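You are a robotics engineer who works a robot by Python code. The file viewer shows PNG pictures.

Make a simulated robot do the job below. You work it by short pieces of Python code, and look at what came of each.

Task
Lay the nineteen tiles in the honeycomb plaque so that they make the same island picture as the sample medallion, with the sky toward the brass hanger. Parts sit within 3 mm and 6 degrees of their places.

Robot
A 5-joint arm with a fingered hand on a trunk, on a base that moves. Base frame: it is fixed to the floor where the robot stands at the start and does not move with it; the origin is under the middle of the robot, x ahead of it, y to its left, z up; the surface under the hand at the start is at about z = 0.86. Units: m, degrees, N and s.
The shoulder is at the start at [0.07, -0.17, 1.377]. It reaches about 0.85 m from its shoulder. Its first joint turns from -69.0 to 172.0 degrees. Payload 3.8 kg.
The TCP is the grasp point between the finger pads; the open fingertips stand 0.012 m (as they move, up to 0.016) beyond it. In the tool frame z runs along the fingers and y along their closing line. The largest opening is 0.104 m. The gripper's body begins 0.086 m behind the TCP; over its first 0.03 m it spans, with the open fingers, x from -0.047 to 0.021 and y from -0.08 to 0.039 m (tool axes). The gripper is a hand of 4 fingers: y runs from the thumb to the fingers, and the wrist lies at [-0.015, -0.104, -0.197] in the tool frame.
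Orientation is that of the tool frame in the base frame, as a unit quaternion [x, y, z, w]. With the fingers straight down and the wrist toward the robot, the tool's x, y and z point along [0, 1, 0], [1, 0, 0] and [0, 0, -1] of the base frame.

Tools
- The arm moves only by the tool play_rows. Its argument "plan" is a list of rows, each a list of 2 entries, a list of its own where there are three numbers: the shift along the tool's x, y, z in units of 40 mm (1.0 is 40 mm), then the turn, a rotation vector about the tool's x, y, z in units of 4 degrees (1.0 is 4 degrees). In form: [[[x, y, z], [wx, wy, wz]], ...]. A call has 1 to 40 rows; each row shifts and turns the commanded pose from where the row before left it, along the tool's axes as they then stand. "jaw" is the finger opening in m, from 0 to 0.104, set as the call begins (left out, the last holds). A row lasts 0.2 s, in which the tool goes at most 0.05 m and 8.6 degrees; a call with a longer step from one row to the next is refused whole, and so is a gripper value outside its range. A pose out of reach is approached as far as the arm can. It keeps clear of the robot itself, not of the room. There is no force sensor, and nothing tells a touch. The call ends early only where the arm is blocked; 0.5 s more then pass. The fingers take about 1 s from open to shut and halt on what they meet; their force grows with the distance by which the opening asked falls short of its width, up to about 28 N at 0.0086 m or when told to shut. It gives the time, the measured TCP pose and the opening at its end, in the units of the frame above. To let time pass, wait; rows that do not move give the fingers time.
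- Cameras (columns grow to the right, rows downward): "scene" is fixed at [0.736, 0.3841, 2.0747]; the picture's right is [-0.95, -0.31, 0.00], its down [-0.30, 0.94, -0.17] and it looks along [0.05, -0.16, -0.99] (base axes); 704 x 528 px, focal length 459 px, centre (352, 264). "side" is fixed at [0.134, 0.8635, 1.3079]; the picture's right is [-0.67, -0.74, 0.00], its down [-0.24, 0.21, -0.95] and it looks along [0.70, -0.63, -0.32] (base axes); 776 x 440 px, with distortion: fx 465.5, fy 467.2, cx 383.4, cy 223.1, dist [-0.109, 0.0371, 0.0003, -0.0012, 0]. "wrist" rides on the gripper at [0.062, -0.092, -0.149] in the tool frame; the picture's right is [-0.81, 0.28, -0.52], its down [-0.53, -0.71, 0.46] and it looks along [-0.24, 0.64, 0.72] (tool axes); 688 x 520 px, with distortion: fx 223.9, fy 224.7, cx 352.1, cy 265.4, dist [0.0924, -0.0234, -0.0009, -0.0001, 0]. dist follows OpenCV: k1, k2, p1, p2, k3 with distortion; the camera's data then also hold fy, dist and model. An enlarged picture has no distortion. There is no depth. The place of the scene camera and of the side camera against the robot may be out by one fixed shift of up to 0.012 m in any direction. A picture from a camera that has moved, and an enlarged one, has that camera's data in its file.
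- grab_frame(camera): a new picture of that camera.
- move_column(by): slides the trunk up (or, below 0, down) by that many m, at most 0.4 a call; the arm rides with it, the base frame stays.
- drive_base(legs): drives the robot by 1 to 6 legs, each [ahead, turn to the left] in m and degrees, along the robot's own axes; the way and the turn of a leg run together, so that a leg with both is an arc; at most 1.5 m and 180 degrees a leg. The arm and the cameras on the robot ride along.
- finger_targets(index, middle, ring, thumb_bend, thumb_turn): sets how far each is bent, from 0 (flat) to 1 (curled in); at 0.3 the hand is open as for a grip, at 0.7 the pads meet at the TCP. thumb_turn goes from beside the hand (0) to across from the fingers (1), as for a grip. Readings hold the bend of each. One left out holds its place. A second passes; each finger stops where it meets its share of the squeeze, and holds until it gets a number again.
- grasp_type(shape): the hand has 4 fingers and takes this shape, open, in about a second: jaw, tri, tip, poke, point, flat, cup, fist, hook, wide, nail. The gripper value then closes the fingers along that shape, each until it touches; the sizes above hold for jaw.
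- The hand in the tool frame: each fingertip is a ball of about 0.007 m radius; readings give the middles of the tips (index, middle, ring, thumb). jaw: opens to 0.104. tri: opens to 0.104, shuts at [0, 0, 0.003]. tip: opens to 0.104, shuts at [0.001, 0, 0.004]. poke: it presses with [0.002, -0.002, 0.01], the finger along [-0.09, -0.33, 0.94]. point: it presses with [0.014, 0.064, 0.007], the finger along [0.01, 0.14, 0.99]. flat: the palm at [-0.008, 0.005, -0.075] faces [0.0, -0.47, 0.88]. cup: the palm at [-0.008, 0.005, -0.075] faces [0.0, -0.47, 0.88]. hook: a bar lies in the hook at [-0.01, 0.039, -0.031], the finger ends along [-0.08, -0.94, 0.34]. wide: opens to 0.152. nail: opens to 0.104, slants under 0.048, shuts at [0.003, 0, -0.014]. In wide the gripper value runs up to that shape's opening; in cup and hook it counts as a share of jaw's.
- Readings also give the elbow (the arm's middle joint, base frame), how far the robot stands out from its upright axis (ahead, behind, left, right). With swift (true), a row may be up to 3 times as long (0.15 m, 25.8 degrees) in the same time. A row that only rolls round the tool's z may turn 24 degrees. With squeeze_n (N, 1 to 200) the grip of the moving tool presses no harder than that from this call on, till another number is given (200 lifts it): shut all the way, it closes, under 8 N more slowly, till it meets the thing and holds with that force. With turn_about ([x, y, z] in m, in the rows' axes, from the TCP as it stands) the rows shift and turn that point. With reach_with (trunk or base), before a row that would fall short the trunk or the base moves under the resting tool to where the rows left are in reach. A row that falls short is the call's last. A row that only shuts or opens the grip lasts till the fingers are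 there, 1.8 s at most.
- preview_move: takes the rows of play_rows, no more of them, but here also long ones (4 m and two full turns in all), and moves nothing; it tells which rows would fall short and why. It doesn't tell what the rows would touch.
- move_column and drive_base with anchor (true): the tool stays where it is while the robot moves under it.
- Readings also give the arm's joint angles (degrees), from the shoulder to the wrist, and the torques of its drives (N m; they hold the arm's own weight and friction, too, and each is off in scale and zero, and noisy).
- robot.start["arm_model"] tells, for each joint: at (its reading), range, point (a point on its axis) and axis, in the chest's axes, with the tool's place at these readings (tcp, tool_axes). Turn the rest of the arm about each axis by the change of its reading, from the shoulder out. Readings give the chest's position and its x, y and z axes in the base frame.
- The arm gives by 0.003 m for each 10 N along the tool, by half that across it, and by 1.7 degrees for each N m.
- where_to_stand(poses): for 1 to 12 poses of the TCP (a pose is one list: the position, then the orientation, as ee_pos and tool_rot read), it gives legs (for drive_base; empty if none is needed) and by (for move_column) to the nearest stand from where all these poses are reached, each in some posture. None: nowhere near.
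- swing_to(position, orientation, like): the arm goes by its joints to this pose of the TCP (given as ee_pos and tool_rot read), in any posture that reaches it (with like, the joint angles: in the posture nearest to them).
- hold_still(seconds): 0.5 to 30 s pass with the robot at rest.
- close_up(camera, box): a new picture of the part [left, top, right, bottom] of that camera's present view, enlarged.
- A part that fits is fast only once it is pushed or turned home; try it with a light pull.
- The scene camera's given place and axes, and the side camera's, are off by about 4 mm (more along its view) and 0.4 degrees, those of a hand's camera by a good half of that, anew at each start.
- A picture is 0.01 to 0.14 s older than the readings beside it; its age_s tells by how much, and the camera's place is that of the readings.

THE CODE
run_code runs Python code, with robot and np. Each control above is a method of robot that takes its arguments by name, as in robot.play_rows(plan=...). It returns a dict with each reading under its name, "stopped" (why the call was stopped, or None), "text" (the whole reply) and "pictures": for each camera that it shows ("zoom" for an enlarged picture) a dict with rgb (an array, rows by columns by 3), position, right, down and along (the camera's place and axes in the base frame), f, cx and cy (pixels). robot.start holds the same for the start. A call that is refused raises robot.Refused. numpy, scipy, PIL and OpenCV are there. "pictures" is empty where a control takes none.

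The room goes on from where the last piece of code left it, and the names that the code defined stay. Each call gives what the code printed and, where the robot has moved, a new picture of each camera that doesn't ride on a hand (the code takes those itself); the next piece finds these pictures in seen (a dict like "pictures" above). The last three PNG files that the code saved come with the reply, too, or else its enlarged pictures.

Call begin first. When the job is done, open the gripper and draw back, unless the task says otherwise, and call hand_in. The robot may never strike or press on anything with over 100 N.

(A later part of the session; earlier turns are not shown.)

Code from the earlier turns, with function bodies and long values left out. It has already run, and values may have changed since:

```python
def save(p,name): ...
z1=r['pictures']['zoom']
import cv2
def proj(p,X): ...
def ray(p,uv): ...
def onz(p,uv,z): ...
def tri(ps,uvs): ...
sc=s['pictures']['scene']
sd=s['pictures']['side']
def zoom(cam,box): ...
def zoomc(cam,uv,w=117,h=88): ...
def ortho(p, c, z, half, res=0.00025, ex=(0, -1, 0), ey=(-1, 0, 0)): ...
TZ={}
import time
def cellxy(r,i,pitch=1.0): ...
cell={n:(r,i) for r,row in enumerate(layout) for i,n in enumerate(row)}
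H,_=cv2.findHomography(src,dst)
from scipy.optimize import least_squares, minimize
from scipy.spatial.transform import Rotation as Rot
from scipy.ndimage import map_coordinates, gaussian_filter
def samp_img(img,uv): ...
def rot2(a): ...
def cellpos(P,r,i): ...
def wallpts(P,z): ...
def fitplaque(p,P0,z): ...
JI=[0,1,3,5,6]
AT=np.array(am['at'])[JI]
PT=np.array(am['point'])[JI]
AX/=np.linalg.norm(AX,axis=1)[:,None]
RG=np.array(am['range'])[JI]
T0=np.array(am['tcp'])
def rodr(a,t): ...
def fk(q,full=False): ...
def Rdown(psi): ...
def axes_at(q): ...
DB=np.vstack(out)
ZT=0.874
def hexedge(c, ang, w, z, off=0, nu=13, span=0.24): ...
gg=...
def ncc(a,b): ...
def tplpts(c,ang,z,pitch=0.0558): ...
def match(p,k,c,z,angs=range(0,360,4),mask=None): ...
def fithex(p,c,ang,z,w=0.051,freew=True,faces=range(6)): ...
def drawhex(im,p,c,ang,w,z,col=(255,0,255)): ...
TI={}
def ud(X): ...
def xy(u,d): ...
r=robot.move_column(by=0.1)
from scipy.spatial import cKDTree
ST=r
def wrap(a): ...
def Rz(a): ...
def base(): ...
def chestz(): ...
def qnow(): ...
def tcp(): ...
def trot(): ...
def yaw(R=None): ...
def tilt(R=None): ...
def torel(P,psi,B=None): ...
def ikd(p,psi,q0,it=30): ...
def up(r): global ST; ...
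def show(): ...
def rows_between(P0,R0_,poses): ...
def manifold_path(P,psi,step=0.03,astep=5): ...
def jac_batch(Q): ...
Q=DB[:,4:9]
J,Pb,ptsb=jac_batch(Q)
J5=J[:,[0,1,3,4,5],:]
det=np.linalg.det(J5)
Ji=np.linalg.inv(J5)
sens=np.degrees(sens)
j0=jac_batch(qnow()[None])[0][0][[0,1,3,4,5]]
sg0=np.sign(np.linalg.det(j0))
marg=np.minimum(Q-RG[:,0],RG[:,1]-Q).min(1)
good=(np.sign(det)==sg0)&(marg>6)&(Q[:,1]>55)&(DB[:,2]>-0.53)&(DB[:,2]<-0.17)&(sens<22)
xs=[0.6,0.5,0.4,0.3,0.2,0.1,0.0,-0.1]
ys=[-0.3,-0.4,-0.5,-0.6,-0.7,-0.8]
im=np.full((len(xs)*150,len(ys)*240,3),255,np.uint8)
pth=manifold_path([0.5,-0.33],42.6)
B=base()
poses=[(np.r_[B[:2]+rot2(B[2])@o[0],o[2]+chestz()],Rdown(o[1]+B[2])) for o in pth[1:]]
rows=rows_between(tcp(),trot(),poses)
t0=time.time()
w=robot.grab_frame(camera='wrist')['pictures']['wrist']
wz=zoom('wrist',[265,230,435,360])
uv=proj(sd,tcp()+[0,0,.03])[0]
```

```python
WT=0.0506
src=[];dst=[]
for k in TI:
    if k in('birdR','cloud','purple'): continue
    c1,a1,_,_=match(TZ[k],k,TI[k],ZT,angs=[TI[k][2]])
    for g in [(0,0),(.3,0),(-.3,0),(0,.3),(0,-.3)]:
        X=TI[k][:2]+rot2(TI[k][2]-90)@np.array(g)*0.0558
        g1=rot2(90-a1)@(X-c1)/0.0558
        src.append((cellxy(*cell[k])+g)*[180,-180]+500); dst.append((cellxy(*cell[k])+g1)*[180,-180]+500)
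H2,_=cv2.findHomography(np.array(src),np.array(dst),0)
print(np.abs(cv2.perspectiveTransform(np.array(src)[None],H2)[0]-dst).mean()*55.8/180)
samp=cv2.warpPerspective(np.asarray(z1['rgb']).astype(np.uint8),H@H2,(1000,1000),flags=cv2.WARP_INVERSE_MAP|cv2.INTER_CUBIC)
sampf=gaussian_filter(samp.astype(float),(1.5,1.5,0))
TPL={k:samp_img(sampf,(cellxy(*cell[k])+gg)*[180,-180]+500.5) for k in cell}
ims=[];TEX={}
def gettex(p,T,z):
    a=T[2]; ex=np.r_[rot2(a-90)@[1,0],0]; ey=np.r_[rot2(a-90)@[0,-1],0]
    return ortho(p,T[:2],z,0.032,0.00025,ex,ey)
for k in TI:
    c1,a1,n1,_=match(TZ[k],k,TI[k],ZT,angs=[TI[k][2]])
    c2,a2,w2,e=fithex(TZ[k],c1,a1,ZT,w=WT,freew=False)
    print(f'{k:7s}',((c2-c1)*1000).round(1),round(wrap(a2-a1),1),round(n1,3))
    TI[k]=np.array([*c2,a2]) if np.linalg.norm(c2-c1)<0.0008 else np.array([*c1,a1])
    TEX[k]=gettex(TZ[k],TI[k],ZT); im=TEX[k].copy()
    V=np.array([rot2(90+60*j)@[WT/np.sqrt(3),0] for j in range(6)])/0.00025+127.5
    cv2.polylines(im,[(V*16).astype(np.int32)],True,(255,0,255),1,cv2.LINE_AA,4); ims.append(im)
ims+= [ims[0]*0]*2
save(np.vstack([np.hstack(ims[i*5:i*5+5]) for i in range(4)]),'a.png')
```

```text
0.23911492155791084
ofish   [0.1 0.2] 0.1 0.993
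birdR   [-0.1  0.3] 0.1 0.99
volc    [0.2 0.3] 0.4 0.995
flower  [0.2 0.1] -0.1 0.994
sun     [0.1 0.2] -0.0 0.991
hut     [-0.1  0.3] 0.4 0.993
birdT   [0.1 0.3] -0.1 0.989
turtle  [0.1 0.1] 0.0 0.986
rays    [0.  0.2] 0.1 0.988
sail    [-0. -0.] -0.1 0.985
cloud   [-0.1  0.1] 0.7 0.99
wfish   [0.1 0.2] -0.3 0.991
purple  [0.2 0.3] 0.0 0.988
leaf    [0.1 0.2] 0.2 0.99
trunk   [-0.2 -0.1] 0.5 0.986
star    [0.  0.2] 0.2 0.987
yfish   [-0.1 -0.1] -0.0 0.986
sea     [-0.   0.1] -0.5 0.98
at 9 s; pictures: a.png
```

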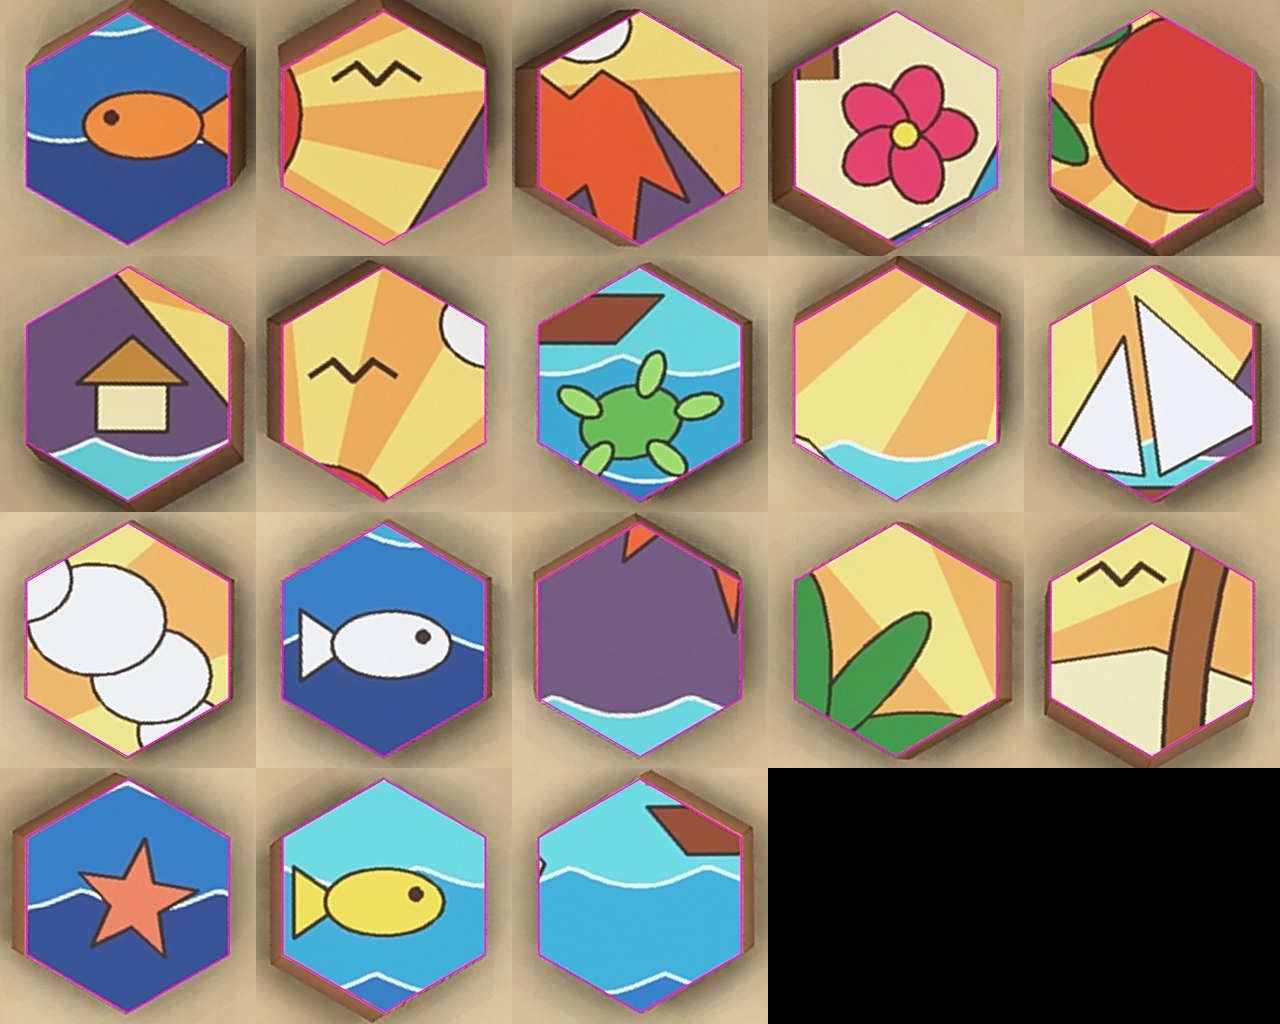

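```python
from scipy.spatial import ConvexHull
def T3(u,d,z): return np.r_[xy(u,d),z]
ez=np.array([T3(*v) for v in [(.10,.33,.86),(.325,.335,.86),(.32,.59,.86),(.10,.585,.86),(.325,.335,.89),(.32,.59,.89),(.135,.37,1.125),(.135,.545,1.125),(.16,.37,1.135),(.16,.545,1.135),(.135,.46,1.155),(.21,.29,.995),(.245,.29,1.01),(.21,.625,.995),(.245,.625,1.01)]])
EH=ConvexHull(ez).equations
def d_easel(X): return (X@EH[:,:3].T+EH[:,3]).max(1)
def d_box(X,u0,u1,d0,d1,z0,z1):
    q=np.c_[ud(X),X[:,2]]; lo=np.array([u0,d0,z0]);hi=np.array([u1,d1,z1])
    return np.linalg.norm(np.maximum(0,np.maximum(lo-q,q-hi)),axis=1)
def d_obst(X): return np.minimum.reduce([d_easel(X),d_box(X,-3,.27,.67,1.3,0,2.2),d_box(X,-3,-.30,0,.7,0,.91),d_box(X,-3,-.5,0,.7,0,1.12)])
HS=np.array([[0,.04,0,.018],[0,-.04,0,.012],[0,0,0,.03],[0,.055,-.035,.022],[-.01,.03,-.08,.04],[0,-.045,-.04,.018],[0,-.04,-.08,.025],[-.012,-.03,-.11,.04],[-.015,-.07,-.15,.045],[-.015,-.104,-.197,.055],[.062,-.092,-.149,.03]])
def spheres(q,B,h):
    P,R,pts=fk(q,True)
    X=[P+R@v[:3] for v in HS]; r=list(HS[:,3])
    for a,b,rr in((pts[1],pts[2],.065),(pts[2],pts[3],.055)):
        for t in np.linspace(0,1,5): X.append(a+(b-a)*t); r.append(rr)
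    return np.array(X)@Rz(B[2]).T+[B[0],B[1],h],np.array(r)
def clearance(q,B,h):
    X,r=spheres(q,B,h); return (d_obst(X)-r).min()
def d_base(p):
    p=np.atleast_2d(p)[:,:2]; X=np.c_[p,np.full(len(p),.5)]
    return np.minimum(d_box(X,-3,.969,0,.654,0,1),d_box(X,-3,.27,.65,1.3,0,1))
def qof(P,psi,q0=None,B=None):
    p,a=torel(P,psi,B); return ikrel(p,a,q0)
GD=DB[good]; GS=sens[good]; GM=marg[good]; KT=cKDTree(np.c_[GD[:,:2],GD[:,3]*0.004])
def ikrel(p,a,q0=None):
    if q0 is None: q0=GD[KT.query([p[0],p[1],a*.004])[1],4:9]
    q,z,ok=ikd(np.array(p),a,q0); return q,z,bool(ok and (q>RG[:,0]+1).all() and (q<RG[:,1]-1).all())
def world(q,B=None,h=None):
    B=base() if B is None else B; h=chestz() if h is None else h
    P,R=fk(q); return Rz(B[2])@P+[B[0],B[1],h],Rz(B[2])@R
def arm_to(q1,zmin=0.93):
    q0=qnow(); P0,R0_=tcp(),trot(); Pm,Rm=world(q0)
    ps=[world(q0+(q1-q0)*t) for t in np.linspace(0,1,11)]
    L=sum(np.linalg.norm(b[0]-a[0]) for a,b in zip(ps,ps[1:])); A=sum(Rot.from_matrix(a[1].T@b[1]).magnitude() for a,b in zip(ps,ps[1:]))
    n=int(max(2,np.ceil(max(L/.026,np.degrees(A)/4.6,abs(q1-q0).max()/6))))
    assert n<=40,n
    ts=np.linspace(0,1,n+1)[1:]; ts=0.6*ts+0.4*(3*ts**2-2*ts**3)
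    poses=[]
    for t in ts:
        q=q0+(q1-q0)*t; P,R=world(q); c=clearance(q,base(),chestz())
        assert P[2]>zmin and c>0.01,('unsafe',t,P,c)
        poses.append((P+(P0-Pm)*(1-t),R))
    up(robot.play_rows(plan=rows_between(P0,R0_,poses)))
    e=np.linalg.norm(tcp()-poses[-1][0])
    assert e<0.012,('arm fell short',e,ST['text'])
def column(by):
    by=float(min(by,ST['trunk travel left (down, up)'][1]-0.002))
    while abs(by)>0.0002:
        b=float(np.clip(by,-.39,.39)); up(robot.move_column(by=b)); by-=b
def col_to(z): column(z-tcp()[2])
QT,ZRT,_=ikrel([0.41,-0.37],55); print(QT,ZRT)
CLR=0.355
def seg_ok(a,b): return d_base(a+(b-a)*np.linspace(0,1,40)[:,None]).min()>CLR-0.022
WAY=[xy(1.36,-.40),xy(1.36,1.05)]
def sweep_ok(B,legs,q,h):
    B=np.array(B,float); m=9
    for a,t in legs:
        n=int(max(abs(a)/.04,abs(t)/5))+1
        for i in range(n):
            B[2]+=t/n; B[:2]+=rot2(B[2])@[a/n,0]; m=min(m,clearance(q,B,h))
    return m
def route(B0,B1,q,h):
    import itertools
    a,b=B0[:2],B1[:2]; best=None
    for via in ([],[WAY[0]],[WAY[1]],WAY,WAY[::-1]):
        pts=[a]+list(via)+[b]
        if not all(seg_ok(p,q_) for p,q_ in zip(pts,pts[1:])): continue
        for dirs in itertools.product((1,-1),repeat=len(pts)-1):
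            hd=B0[2]; legs=[]
            for p,q_,sgn in zip(pts,pts[1:],dirs):
                v=q_-p; L=np.linalg.norm(v)
                if L<0.008: continue
                g=np.degrees(np.arctan2(*(v*sgn)[::-1])); legs+=[[0,wrap(g-hd)],[sgn*L,0]]; hd=g
            legs.append([0,wrap(B1[2]-hd)])
            cost=sum(abs(l[0])+abs(l[1])/150 for l in legs)
            if (best is None or cost<best[0]) and sweep_ok(B0,legs,q,h)>0.04: best=(cost,legs,pts,dirs)
    return best
def drive_to(B1):
    B1=np.array(B1,float); rt=route(base(),B1,qnow(),chestz()); assert rt,'no route'
    for p,sgn in zip(rt[2][1:],rt[3]):
        for rep in range(4):
            B=base(); v=p-B[:2]; L=np.linalg.norm(v)
            if L<0.008: break
            t=wrap(np.degrees(np.arctan2(*(v*sgn)[::-1]))-B[2])
            if abs(t)>0.7:
                up(robot.drive_base(legs=[[0,float(t)]])); assert not ST['stopped']
                B=base(); v=p-B[:2]; t=wrap(np.degrees(np.arctan2(*(v*sgn)[::-1]))-B[2])
                if abs(t)*L>0.8 and abs(t)<20: up(robot.drive_base(legs=[[0,float(t)]])); B=base()
            a=float(v@(rot2(B[2])@[1,0]))
            up(robot.drive_base(legs=[[float(np.clip(a,-.9,.9)),0]])); assert not ST['stopped']
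            if abs(a)<=.9: break
    for rep in range(2):
        t=wrap(B1[2]-base()[2])
        if abs(t)>1.2: up(robot.drive_base(legs=[[0,float(t)]])); assert not ST['stopped']
    print('drove; err',((base()-B1)[:2]*1000).round(),round(wrap(base()[2]-B1[2]),1))
column(0.2); arm_to(QT); show()
Bc=np.r_[xy(0.12,-0.38),45]; print(route(base(),Bc,qnow(),chestz()))
t0=time.time(); drive_to(Bc); show(); print(time.time()-t0); print(ST['text'])
```

```text
[-52.45573816 113.35322991  99.65247382  22.84325538  68.35988146] -0.3684506993909777
Traceback (most recent call last):
  File "code15", line 97, in <module>
    column(0.2); arm_to(QT); show()
                 ~~~~~~^^^^
  File "code15", line 46, in arm_to
    assert e<0.012,('arm fell short',e,ST['text'])
           ^^^^^^^
AssertionError: ('arm fell short', np.float64(0.03837389386234904), "time_s: 12.5\nee_pos: [0.4356, -0.3597, 1.1446]\ntool_rot: [0.323, 0.947, -0.002, 0.0]\nopening: 0.0701\nshape: tri\nbend: [0.43, 0.43, 0.95, 0.43, 0.99]\nfingertips: [[0.0087, 0.0409, 0.0038], [-0.0089, 0.042, 0.0038], [-0.0252, -0.0069, -0.0545], [0.0006, -0.0438, 0.0036]]\njoint angles: [-49.3, 117.2, 0.0, 100.9, 0.0, 21.3, 75.2]\njoint torques: [9.78, 8.85, -0.57, -1.39, 0.03, 0.22, 0.12]\nelbow: [0.207, -0.4704, 1.5666]\nout of reach, approached as far as the arm can: row 5 (row 5: the arm can't take that pose from this posture; short by 0.018 m and 1.0 degrees)\njoints allow a turn about the tool's z of: [0.0, 0.0]\ntrunk travel left (down, up): [-0.938, 0.002]\nrobot x, y, heading: [-0.0007, 0.0005, 0.1]\nstands out: [0.493, 0.272, 0.309, 0.542]\nchest position: [0.0006, -0.0004, 1.4872]\nchest axes: [[1.0, 0.0, -0.0001], [0.0, 1.0, 0.0002], [0.0001, -0.0002, 1.0]]")
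at 13 s; pictures: scene, side
```

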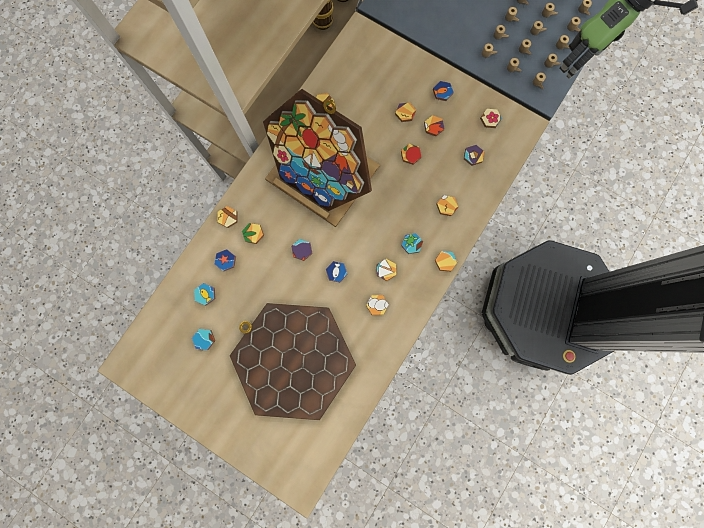

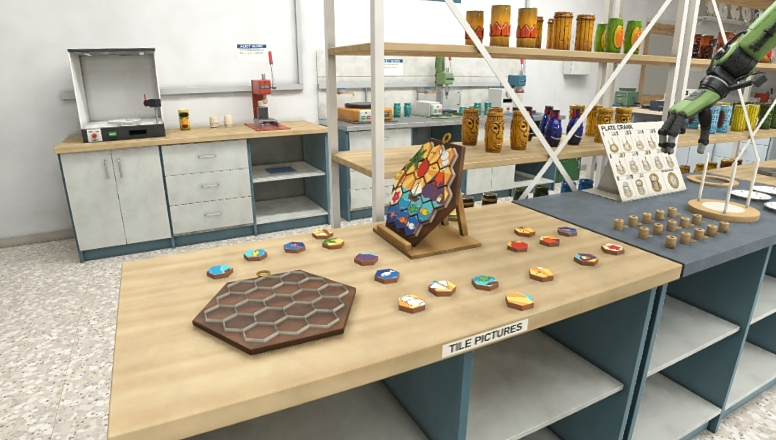

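```python
P,R=world(qnow()); print(P-tcp(),Rot.from_matrix(R.T@trot()).as_rotvec(degrees=True))
def mkrows(q1,n):
    q0=qnow(); P0,R0_=tcp(),trot(); Pm,Rm=world(q0)
    poses=[]
    for t in np.linspace(0,1,n+1)[1:]:
        P,R=world(q0+(q1-q0)*t); poses.append((P+(P0-Pm)*(1-t),R))
    return rows_between(P0,R0_,poses)
print(robot.preview_move(plan=[[[0,0,0],[0,0,0]]])['text'])
for n in (1,3,10):
    print(n,robot.preview_move(plan=mkrows(QT,n))['text'])
P,R=world(QT); print(P)
print(robot.where_to_stand(poses=[[*P.tolist(),*Rot.from_matrix(R).as_quat().tolist()]])['text'])
```

```text
[-0.00015145  0.00269493  0.00018196] [0.04198953 0.02362016 0.11261377]
every row is in reach
fingertips at the last pose, as now bent (base frame): [[0.455, -0.32, 1.138], [0.468, -0.331, 1.138], [0.452, -0.38, 1.197], [0.41, -0.393, 1.139]]
1 every row is in reach
fingertips at the last pose, as now bent (base frame): [[0.427, -0.329, 1.111], [0.441, -0.338, 1.111], [0.427, -0.388, 1.17], [0.386, -0.403, 1.112]]
3 every row is in reach
fingertips at the last pose, as now bent (base frame): [[0.427, -0.329, 1.111], [0.441, -0.338, 1.111], [0.427, -0.388, 1.17], [0.386, -0.403, 1.112]]
10 every row is in reach
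fingertips at the last pose, as now bent (base frame): [[0.428, -0.329, 1.111], [0.441, -0.338, 1.111], [0.427, -0.388, 1.17], [0.386, -0.403, 1.112]]
[ 0.40994036 -0.36877734  1.1175493 ]
legs: []
by: 0.0
at 13 s; pictures: scene, side
```

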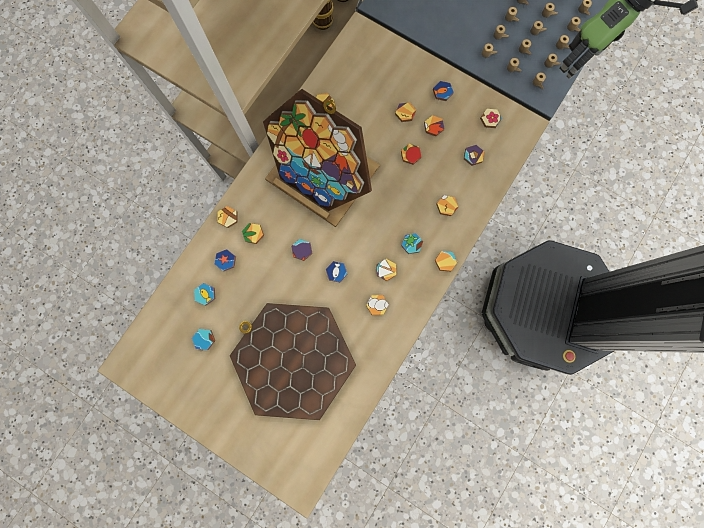

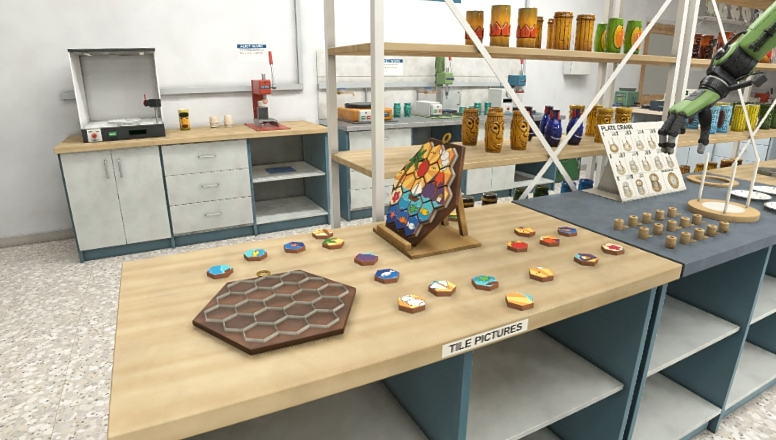

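```python
t0=time.time()
def pv(rows):
    r=robot.preview_move(plan=rows); return r['text'].startswith('every row'),r
print(pv([[[0,0,0],[0,0,0]]])[1].keys())
for dzz in (-12,-8,-6,-4,-3,-2,-1,1,2,3,4,6,8,12):
    ok,r=pv([[[0,0,dzz/40],[0,0,0]]]); print(dzz,ok,'' if ok else r['text'][:130])
print(time.time()-t0)
for ax in range(3):
    print(ax,[(a,pv([[[0,0,0],(np.eye(3)[ax]*a/4).tolist()]])[0]) for a in (-3,-2,-1,-.5,.5,1,2,3)])
j=jac_batch(qnow()[None])[0][0]; U_,S_,V_=np.linalg.svd(j); n=U_[:,5]; print('normal',n.round(3))
```

```text
dict_keys(['stopped', 'text', 'every row is in reach', 'fingertips at the last pose, as now bent (base frame)', 'pictures'])
-12 False would fall short: row 1 (row 1: the arm can't take that pose from this posture; short by 0.011 m and 0.0 degrees; no clear posture
-8 False would fall short: row 1 (row 1: the arm can't take that pose from this posture; short by 0.006 m and 0.0 degrees; no clear posture
-6 False would fall short: row 1 (row 1: the arm can't take that pose from this posture; short by 0.004 m and 0.0 degrees; no clear posture
-4 True 
-3 True 
-2 True 
-1 True 
1 True 
2 True 
3 True 
4 False would fall short: row 1 (row 1: the arm can't take that pose from this posture; short by 0.003 m and 0.0 degrees; no clear posture
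6 False would fall short: row 1 (row 1: the arm can't take that pose from this posture; short by 0.005 m and 0.0 degrees; no clear posture
8 False would fall short: row 1 (row 1: the arm can't take that pose from this posture; short by 0.007 m and 0.0 degrees; no clear posture
12 False would fall short: row 1 (row 1: the arm can't take that pose from this posture; short by 0.012 m and 0.0 degrees; no clear posture
1.973461389541626
0 [(-3, True), (-2, True), (-1, True), (-0.5, True), (0.5, True), (1, True), (2, True), (3, True)]
1 [(-3, True), (-2, True), (-1, True), (-0.5, True), (0.5, True), (1, True), (2, True), (3, True)]
2 [(-3, True), (-2, True), (-1, True), (-0.5, True), (0.5, True), (1, True), (2, True), (3, True)]
normal [-0.743 -0.17   0.637 -0.104 -0.021 -0.04 ]
at 13 s; pictures: scene, side
```

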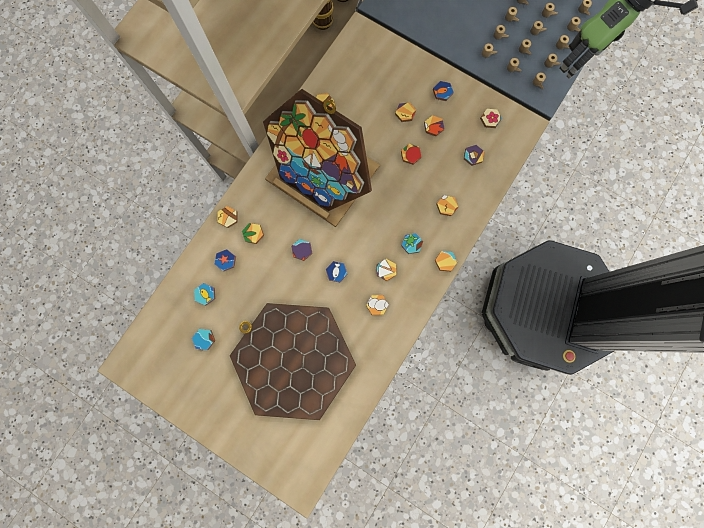

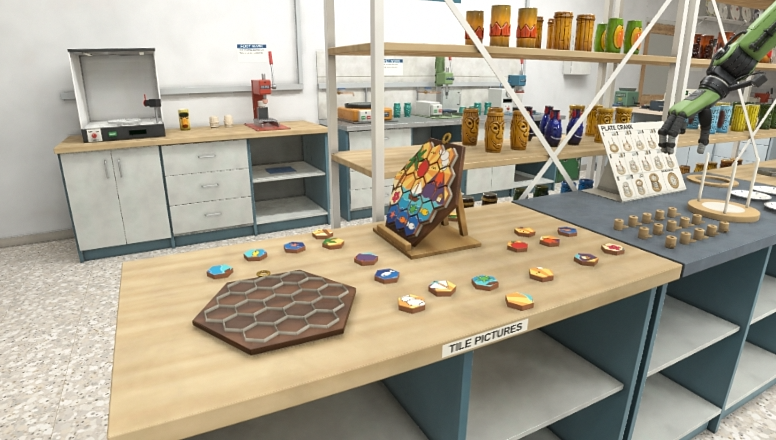

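```python
LOG=[]
def logit(): LOG.append((qnow(),tcp(),trot(),base(),chestz()))
def q7(q): o=np.zeros(7); o[JI]=q; return o.tolist()
def arm_to(q1,zmin=0.93,cmin=0.01):
    q0=qnow()
    for t in np.linspace(0,1,16):
        q=q0+(q1-q0)*t; P,R=world(q); c=clearance(q,base(),chestz())
        assert P[2]>zmin and c>cmin,('unsafe',t,P,c)
    P,R=world(q1); err=None
    for dzz in (0,2,-2,4,-4,6,-6,9,-9,13,-13):
        try:
            up(robot.swing_to(position=(P+[0,0,dzz/1000]).tolist(),orientation=Rot.from_matrix(R).as_quat().tolist(),like=q7(q1))); break
        except robot.Refused as e: err=e
    else: raise err
    logit()
    if dzz or abs(qnow()-q1).max()>4: print('swing dz',dzz,'dq',(qnow()-q1).round(1))
    assert np.linalg.norm(tcp()-P)<0.03,ST['text']
QT,ZRT,_=ikrel([0.45,-0.33],50); print(QT,ZRT)
t0=time.time(); arm_to(QT); show(); print(time.time()-t0)
Bc=np.r_[xy(0.12,-0.38),45]; print(route(base(),Bc,qnow(),chestz()))
t0=time.time(); drive_to(Bc); show(); print(time.time()-t0); print(ST['text'])
```

```text
[-45.93407031 121.02960993 105.52090438  17.04624563  81.94291686] -0.3155136857071409
t 13.4 tcp [ 0.4501 -0.3288  1.1696] yaw 50.1 tilt [0.3 0.1] q [-46.  121.5 105.8  16.8  82.2] h 1.486 B [-0.0007  0.0005  0.1   ] open 0.0701
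0.7360177040100098
(np.float64(0.4516848503792149), [[0, np.float64(37.17694353282582)], [np.float64(0.15235151704588157), 0], [0, np.float64(7.723056467174189)]], [array([-0.0007,  0.0005]), array([0.12052873, 0.09277448])], (1,))
drove; err [9. 9.] 0.1
t 19.1 tcp [0.6797 0.181  1.1701] yaw 95.0 tilt [0.1 0. ] q [-46.  121.3 105.8  16.9  82. ] h 1.487 B [ 0.1293  0.1013 45.1   ] open 0.0701
4.629452466964722
time_s: 19.1
ee_pos: [0.6797, 0.181, 1.1701]
tool_rot: [-0.044, 0.999, -0.001, 0.0]
opening: 0.0701
shape: tri
bend: [0.43, 0.43, 0.95, 0.43, 0.99]
fingertips: [[0.0087, 0.0409, 0.0038], [-0.0089, 0.042, 0.0038], [-0.0252, -0.0069, -0.0545], [0.0006, -0.0438, 0.0036]]
joint angles: [-46.0, 121.3, 0.0, 105.8, 0.0, 16.9, 82.0]
joint torques: [10.44, 8.61, -0.52, -0.94, 0.01, 0.17, 0.0]
elbow: [0.6089, -0.0742, 1.5858]
trunk travel left (down, up): [-0.939, 0.001]
robot x, y, heading: [0.1293, 0.1013, 45.1]
stands out: [0.507, 0.272, 0.309, 0.535]
chest position: [0.1284, 0.094, 1.4872]
chest axes: [[0.7074, 0.7068, 0.0011], [-0.7068, 0.7074, 0.0013], [0.0002, -0.0017, 1.0]]
at 19 s; pictures: scene, side
```

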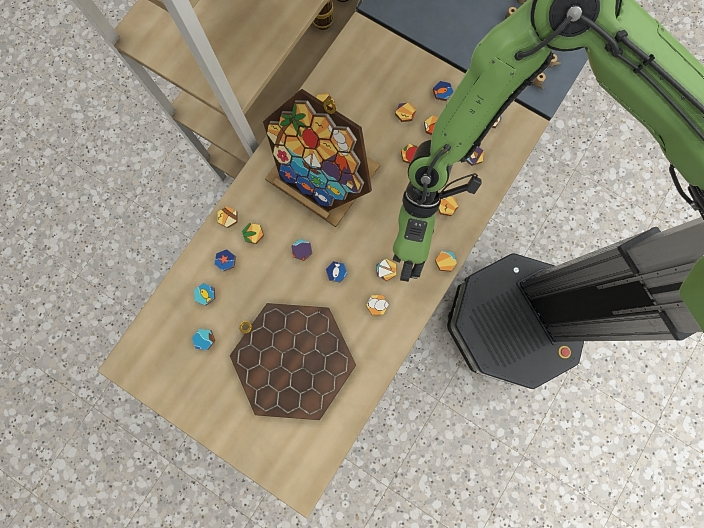

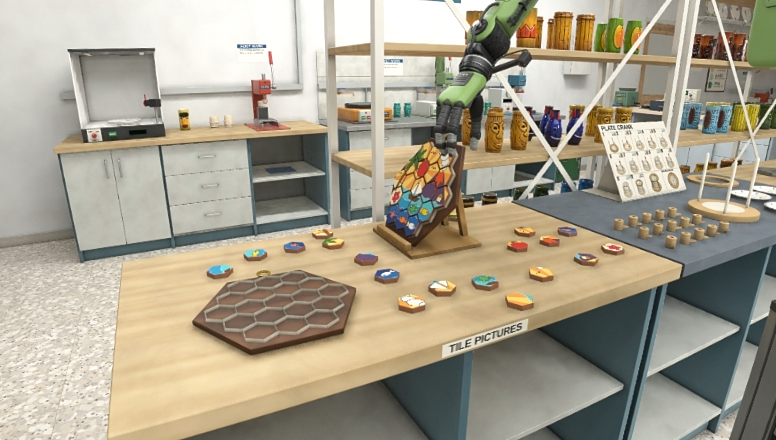

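```python
def base():
    c=ST['chest position']; a=ST['chest axes'][0]; return np.array([c[0],c[1],np.degrees(np.arctan2(a[1],a[0]))])
g2=np.array([(u,v) for u in np.arange(-.025,.0251,.0007) for v in np.arange(-.029,.0291,.0007) if max(abs(u),abs(.5*u+.866*v),abs(.5*u-.866*v))<WT/2-.0008])
def mk_tv(k): return {sg:samp_img(gaussian_filter(TEX[k].astype(float),(sg,sg,0)),g2*[4000,-4000]+128) for sg in (1,)}[1]
TV={k:mk_tv(k) for k in TEX}
def tpts(T,z,g=g2): return np.c_[np.array(T[:2])+g@rot2(T[2]-90).T,np.full(len(g),z)]
def locate(p,k,T0_,z,rng_=0.0,vis=None,arng=(0,)):
    img0=np.asarray(p['rgb']).astype(float); T0_=np.array(T0_,float); x=np.zeros(3)
    m=np.ones(len(g2),bool) if vis is None else vis
    G=g2[m]; tv=TV[k][m]
    img=gaussian_filter(img0,(1,1,0))
    def f(v,st=1): return -ncc(samp_img(img,proj(p,tpts(T0_+v*[.001,.001,1],z,G[::st]))),tv[::st])
    if rng_>0:
        ds=np.arange(-rng_*1000,rng_*1000+.1,1.5)
        x=np.array(min((f(np.array([a,b,c]),7),a,b,c) for a in ds for b in ds for c in arng)[1:])
    r=minimize(f,x,method='Nelder-Mead',options=dict(initial_simplex=x+np.vstack([np.zeros(3),np.diag([.8,.8,1.5])]),xatol=.02,fatol=1e-5))
    return T0_+r.x*[.001,.001,1],-r.fun
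WC0=robot.grab_frame(camera='wrist')['pictures']['wrist']
def wzoom(X,wpx=115,w=None):
    w=w or robot.grab_frame(camera='wrist')['pictures']['wrist']
    if (X-w['position'])@w['along']<0.05: return None
    u,v=proj(w,X)[0]; hw=wpx/2; hh=hw*520/688
    if not(hw<u<688-hw and hh<v<520-hh): return None
    return zoom('wrist',[u-hw,v-hh,u+hw,v+hh])
CAL=[]
def calshot():
    w=robot.grab_frame(camera='wrist')['pictures']['wrist']; obs={}
    for k in TI:
        X=np.r_[TI[k][:2],ZT]
        if np.linalg.norm(X-w['position'])>0.48: continue
        z=wzoom(X,w=w)
        if z is None: continue
        T,n=locate(z,k,TI[k],ZT,0.015)
        if n>0.95: obs[k]=(T,n,ray(z,proj(z,tpts(T,ZT,np.array([[0,0],[.015,0],[-.015,0],[0,.015],[0,-.015]])))))
    CAL.append(dict(P=tcp(),R=trot(),cam={a:b for a,b in w.items() if a!='rgb'},obs=obs))
    print('shot',tcp(),round(yaw()),{k:((o[0]-TI[k])*[1000,1000,1]).round(1).tolist() for k,o in obs.items()})
    return w
def goto(P,psi,z,zsafe=None):
    q,zr,ok=qof(P,psi); assert ok,(q,zr)
    zr0=fk(qnow())[0][2]; zs=zsafe or max(z,0.97)
    low=min(fk(qnow()+(q-qnow())*t)[0][2] for t in np.linspace(0,1,9))
    if chestz()+low<zs-0.003: column(zs-(chestz()+low))
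    arm_to(q); col_to(z)
t0=time.time()
for (u,d,psi,z) in [(.33,.18,95,1.02),(.30,.14,140,0.96),(.30,.18,30,0.96),(.36,.17,60,0.93),(.25,.14,80,0.93),(.15,.15,10,1.0)]:
    goto(xy(u,d),psi,z); w=calshot()
print(time.time()-t0); save(w,'a.png')
```

```text
shot [0.7149 0.1568 1.0195] 95 {'turtle': [4.6, 2.0, -0.4], 'rays': [6.1, 2.8, -0.5], 'sail': [4.7, 0.8, -0.3], 'cloud': [5.5, 0.2, -0.4], 'purple': [2.9, -1.1, -0.6]}
shot [0.6693 0.1379 0.9618] 140 {'turtle': [3.5, -0.1, -0.3], 'rays': [5.4, 0.7, -0.5], 'wfish': [1.8, -3.6, -0.5]}
shot [0.7102 0.126  0.9601] 30 {'turtle': [7.1, 1.5, -0.3], 'sail': [7.0, 0.1, -0.1], 'cloud': [7.6, -1.1, -0.2], 'wfish': [6.1, -1.1, -0.3]}
shot [0.7133 0.1879 0.9311] 60 {}
shot [0.6556 0.0882 0.9314] 80 {'rays': [6.8, 1.2, -0.4]}
shot [ 0.6411 -0.0112  0.9999] 10 {'volc': [3.8, 2.7, -0.7], 'birdT': [6.7, 1.2, -0.4], 'turtle': [6.7, -1.1, -0.3], 'rays': [8.6, -0.5, -0.4], 'sail': [6.6, -2.7, -0.1], 'cloud': [7.3, -4.1, -0.2], 'wfish': [5.7, -4.0, -0.4]}
75.0224838256836
at 42 s; pictures: scene, side, a.png
```

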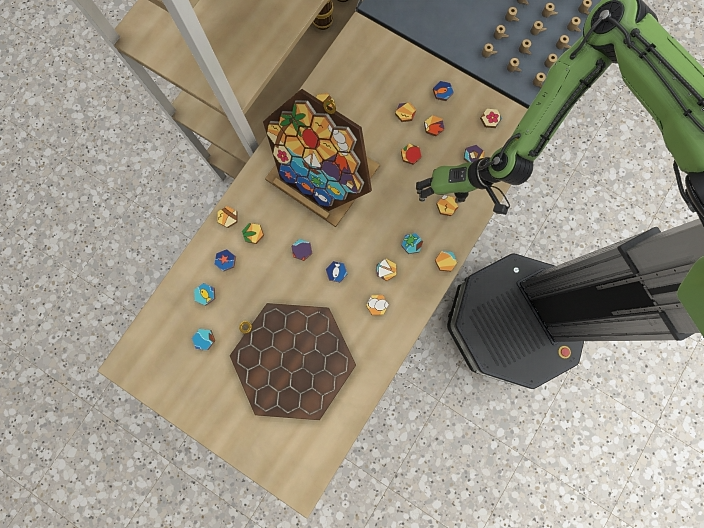

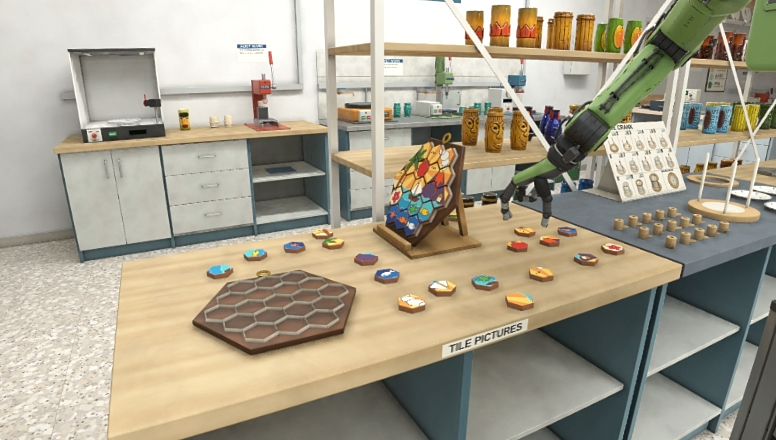

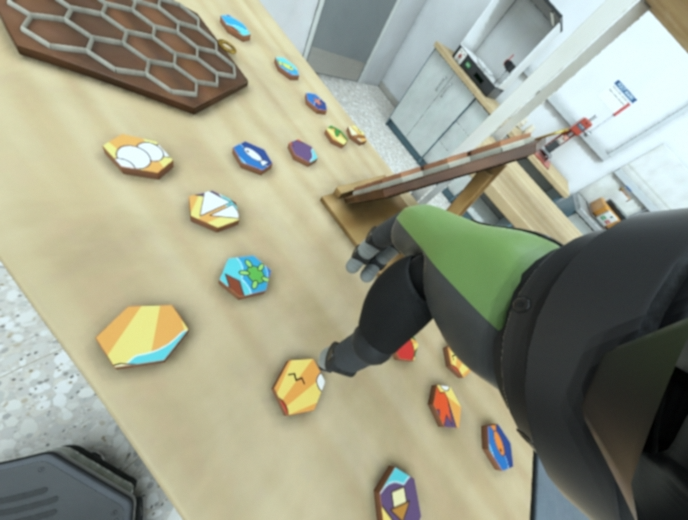

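```python
for (u,d,psi,z) in [(.0,.13,0,1.03),(.1,.15,-10,0.99),(.22,.08,110,0.98),(.33,.05,150,1.03),(.42,.1,120,0.98),(.45,.2,50,1.0),(.42,.2,90,0.95),(.22,.2,45,1.05)]:
    try: goto(xy(u,d),psi,z); w=calshot()
    except AssertionError as e: print('skip',e)
G5=np.array([[0,0],[.015,0],[-.015,0],[0,.015],[0,-.015]])
TI0={k:v.copy() for k,v in TI.items()}
SR={k:ray(sc,proj(sc,tpts(TI0[k],ZT,G5))) for k in TI0}
def rv(v): return Rot.from_rotvec(np.radians(v)).as_matrix()
def resid(x,ret=False):
    Rs=rv(x[0:3]); ps=sc['position']+x[3:6]*.001; zt=ZT+x[6]*.001; Rw=rv(x[7:10]); tw=x[10:13]*.001
    res=[x[0:3]/.4,x[3:6]/9,x[7:10]/.25,x[10:13]/2.5]; rr=[]
    for i,c in enumerate(CAL):
        e=x[13+6*i:19+6*i]; res+=[e[:3]/.7,e[3:]/.17]
        R=rv(e[3:])@c['R']; P=c['P']+e[:3]*.001
        pc=P+R@(c['R'].T@(c['cam']['position']-c['P'])+tw)
        for k,(T,n,rays) in c['obs'].items():
            d=SR[k]@Rs.T; X=ps+d*((zt-ps[2])/d[:,2])[:,None]
            dw=rays@c['R']@Rw.T@R.T
            v=X-pc; v/=np.linalg.norm(v,axis=1)[:,None]
            er=np.cross(v,dw)*np.linalg.norm(X-pc,axis=1)[:,None]*1000
            res.append(er[0]/.15); rr.append(np.linalg.norm(er[0]))
    return np.array(rr) if ret else np.concatenate(res)
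sol=least_squares(resid,np.zeros(13+6*len(CAL)),loss='soft_l1',f_scale=2)
cov=np.linalg.inv(sol.jac.T@sol.jac); np.set_printoptions(suppress=True,linewidth=160)
print(sol.x[:13].round(2)); print(np.sqrt(np.diag(cov))[:13].round(2)); print(resid(sol.x,True).round(2)); print(sol.x[13:].reshape(-1,6).round(2))
```

```text
skip (array([  9.03492671,  26.41459318, -19.35369811,  36.51290464,
        46.93172708]), np.float64(-0.7398076678584342))
skip (array([-55.78208106,  70.7366384 , 119.08557452, -59.90623397,
       116.68277045]), np.float64(-0.46670553326119596))
shot [0.5912 0.0751 0.9814] 110 {'birdT': [1.9, 2.4, -0.5], 'rays': [4.2, 0.5, -0.6], 'wfish': [0.6, -3.7, -0.6]}
shot [0.5891 0.1897 1.0315] 150 {'turtle': [0.7, 1.2, -0.2], 'rays': [2.3, 1.8, -0.3], 'sail': [0.5, -0.0, -0.1], 'cloud': [1.1, -1.0, -0.3]}
skip (array([-28.53328864, 139.20106583, 105.69747156,  42.28509649,
        84.65841395]), np.float64(-0.04380780596847922))
shot [0.7651 0.268  1.0004] 50 {'sail': [8.5, 4.2, -0.4], 'cloud': [9.4, 3.5, -0.4], 'purple': [7.7, 2.0, -0.6]}
shot [0.7579 0.2373 0.9495] 90 {'sail': [4.0, 3.3, -0.1], 'purple': [-0.5, 1.3, -0.8]}
shot [0.7098 0.0449 1.0489] 45 {'turtle': [7.4, 1.3, -0.4], 'rays': [8.4, 2.1, -0.5], 'sail': [7.8, 0.5, -0.4], 'cloud': [8.6, 0.2, -0.3], 'wfish': [7.8, -0.5, -0.4]}
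[-0.31 -0.54 -0.21 -4.19  7.51  1.47 -6.1   0.23  0.02 -0.15 -0.41 -3.14  0.23]
[0.11 0.14 0.14 3.04 2.53 3.46 2.6  0.09 0.07 0.15 0.46 0.52 2.42]
[0.1  0.05 0.01 0.03 0.01 0.06 0.05 0.01 0.04 0.03 0.03 0.01 0.03 0.05 0.09 0.03 0.16 0.06 0.1  0.06 0.08 0.13 0.03 0.06 0.07 0.02 0.05 0.08 0.11 0.01 0.03
 0.03 0.03 0.05 0.01 0.05 0.06]
[[ 0.31  0.7  -0.12  0.03  0.03  0.02]
 [-0.31  0.22  0.09 -0.01  0.07  0.06]
 [ 0.17  0.56 -0.41  0.01 -0.01 -0.06]
 [ 0.    0.    0.   -0.    0.   -0.  ]
 [-0.81 -0.07  0.   -0.    0.05  0.02]
 [ 0.08 -0.3   0.81  0.   -0.07  0.02]
 [-0.39 -0.14  0.7  -0.01 -0.02  0.09]
 [ 0.37 -0.09  0.26 -0.05 -0.05 -0.11]
 [-0.83 -0.36 -1.15 -0.01  0.09  0.04]
 [ 1.33 -0.63  0.29 -0.06 -0.13 -0.06]
 [ 0.25  0.11 -0.6  -0.02 -0.03  0.05]]
at 68 s; pictures: scene, side, 199_zoom.png, 200_zoom.png, 201_zoom.png
```

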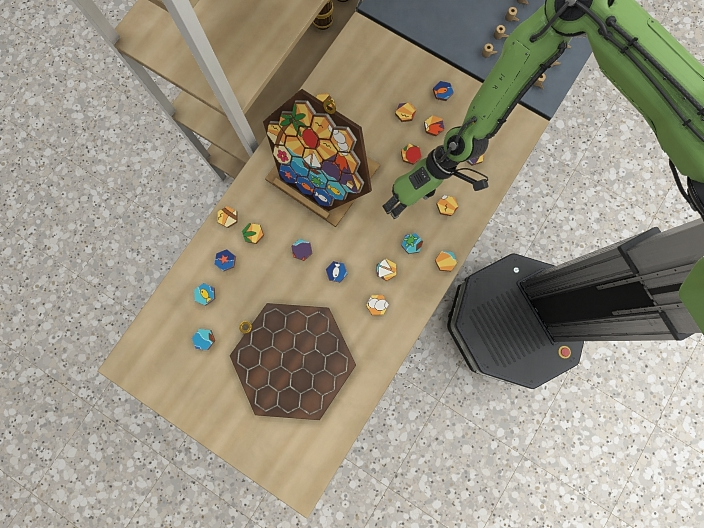

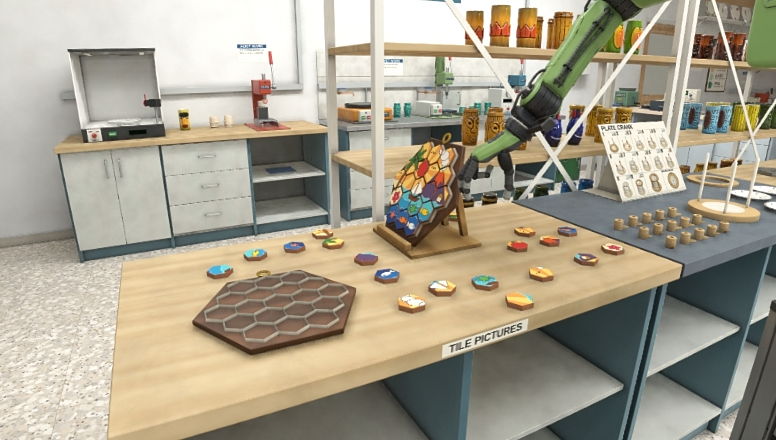

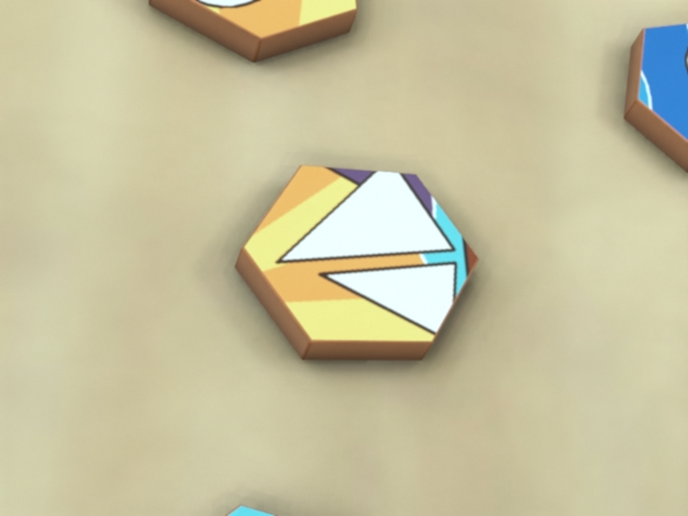

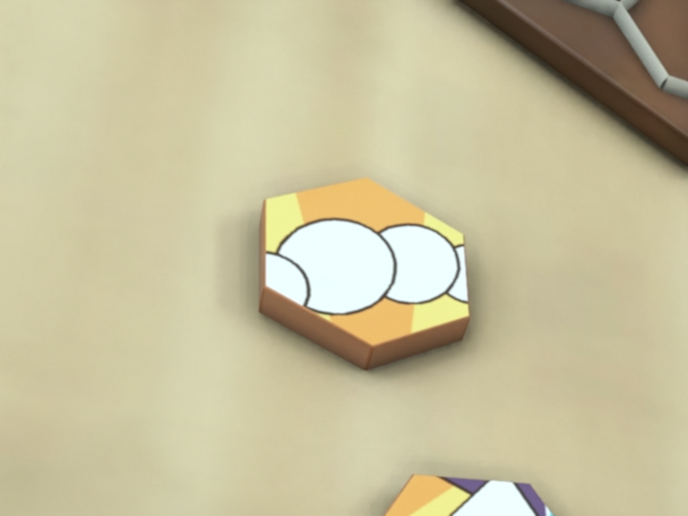

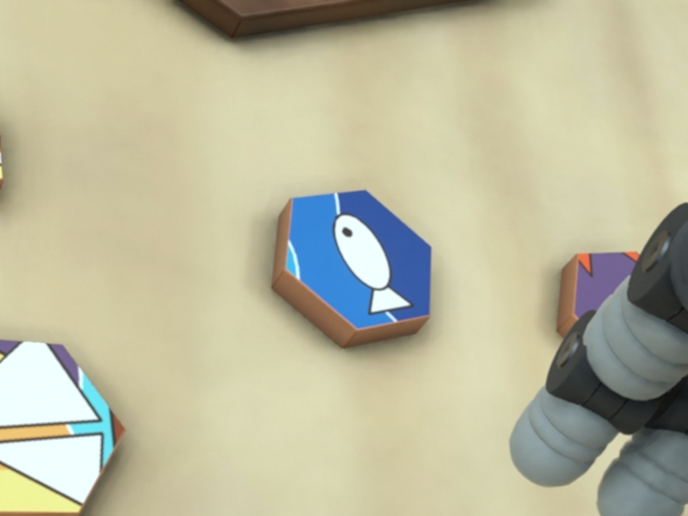

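```python
goto(xy(.27,.13),70,1.02); qb=qnow()
for dq in [(0,0,0,0,50),(0,0,0,0,-45),(0,0,0,-25,0),(0,0,0,30,0),(0,0,0,0,80),(0,0,0,25,50),(0,0,0,-20,-30)]:
    try: arm_to(qb+np.array(dq),zmin=0.97); w=calshot()
    except (AssertionError,robot.Refused) as e: print('skip',e)
arm_to(qb)
sol=least_squares(resid,np.zeros(13+6*len(CAL)),loss='soft_l1',f_scale=2)
cov=np.linalg.inv(sol.jac.T@sol.jac)
print(sol.x[:13].round(2)); print(np.sqrt(np.diag(cov))[:13].round(2)); print(resid(sol.x,True).round(2)); print(sol.x[13:].reshape(-1,6).round(2))
def fixcam(p,kind):
    x=sol.x; p=dict(p)
    if kind=='scene':
        Rc=rv(x[0:3]); p['position']=p['position']+x[3:6]*.001
    else:
        R=trot(); Rc=R@rv(x[7:10])@R.T; p['position']=p['position']+R@(x[10:13]*.001)
    for a in('right','down','along'): p[a]=Rc@p[a]
    return p
wz=fixcam(zoom('wrist',[280,235,420,385]),'wrist'); im=np.asarray(wz['rgb']).astype(np.uint8).copy()
for f_ in ST['fingertips']:
    X=tcp()+trot()@f_; uv=proj(wz,X)[0]; rr=wz['f']*.007/((X-wz['position'])@wz['along'])
    cv2.circle(im,tuple(int(v) for v in uv),int(rr),(255,0,255),1)
save(im,'a.png')
```

```text
shot [0.6384 0.137  1.0359] 32 {'rays': [6.3, 2.4, -0.6], 'cloud': [5.4, -1.2, -0.3]}
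shot [0.6796 0.1009 1.0209] 104 {'turtle': [2.7, 0.9, -0.2], 'rays': [4.9, 1.6, -0.5], 'sail': [2.5, -0.7, -0.1]}
shot [0.7336 0.0593 1.0256] 55 {'turtle': [5.6, 1.3, -0.4], 'sail': [5.6, -0.0, -0.3], 'cloud': [6.5, -0.8, -0.3], 'wfish': [5.0, -1.2, -0.5]}
shot [0.5484 0.1398 1.0575] 86 {'turtle': [2.5, 3.0, -0.5], 'rays': [3.8, 3.8, -0.5], 'sail': [2.9, 2.0, -0.4]}
shot [0.6458 0.1516 1.0474] 11 {'rays': [8.7, 3.4, -0.5], 'cloud': [8.0, 0.1, -0.3], 'wfish': [6.5, -0.2, -0.5], 'purple': [5.5, -0.8, -0.6]}
shot [0.551  0.1577 1.0724] 51 {'rays': [6.1, 4.5, -0.4]}
shot [0.7335 0.0596 1.0251] 80 {'turtle': [5.6, 0.5, -0.2], 'rays': [7.4, 1.0, -0.4], 'sail': [5.3, -1.0, -0.1], 'cloud': [6.1, -2.0, -0.1], 'wfish': [4.1, -2.2, -0.4]}
[-0.33 -0.64 -0.32 -5.87  7.8   3.76 -3.05  0.18  0.   -0.03 -0.26 -3.14 -2.83]
[0.11 0.11 0.09 2.45 2.42 2.47 0.98 0.07 0.06 0.09 0.4  0.44 0.65]
[0.11 0.02 0.02 0.06 0.03 0.06 0.04 0.02 0.05 0.04 0.02 0.03 0.04 0.05 0.11 0.04 0.14 0.04 0.09 0.05 0.08 0.13 0.03 0.05 0.05 0.03 0.04 0.09 0.11 0.02 0.03
 0.03 0.04 0.07 0.03 0.03 0.05 0.02 0.06 0.08 0.1  0.05 0.05 0.06 0.01 0.06 0.02 0.04 0.02 0.08 0.1  0.12 0.07 0.03 0.06 0.06 0.07 0.02 0.03]
[[ 0.12  0.74 -0.42  0.    0.04  0.01]
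 [-0.43  0.3  -0.17 -0.01  0.07  0.06]
 [ 0.01  0.72 -0.65  0.    0.03 -0.07]
 [ 0.    0.   -0.   -0.    0.   -0.  ]
 [-1.03  0.04  0.06  0.    0.06  0.01]
 [-0.27  0.1   0.57  0.   -0.02  0.01]
 [-0.53  0.14  0.46  0.01  0.03  0.09]
 [ 0.46  0.06 -0.   -0.04 -0.04 -0.11]
 [-0.81 -0.45 -1.37 -0.02  0.11  0.04]
 [ 1.33 -0.75  0.18 -0.06 -0.11 -0.07]
 [-0.03  0.3  -0.91 -0.04  0.02  0.05]
 [ 0.86  0.21  0.73  0.14 -0.2  -0.03]
 [ 0.23 -0.17  0.7  -0.02 -0.07  0.03]
 [ 1.06  0.25 -0.11 -0.05 -0.01  0.06]
 [-0.13 -0.29  0.1  -0.05 -0.01 -0.02]
 [-0.   -0.88  0.4  -0.07 -0.   -0.04]
 [-0.25 -0.61 -0.04 -0.12  0.05 -0.02]
 [-0.19  0.15  0.07  0.03  0.02  0.02]]
at 86 s; pictures: scene, side, a.png
```

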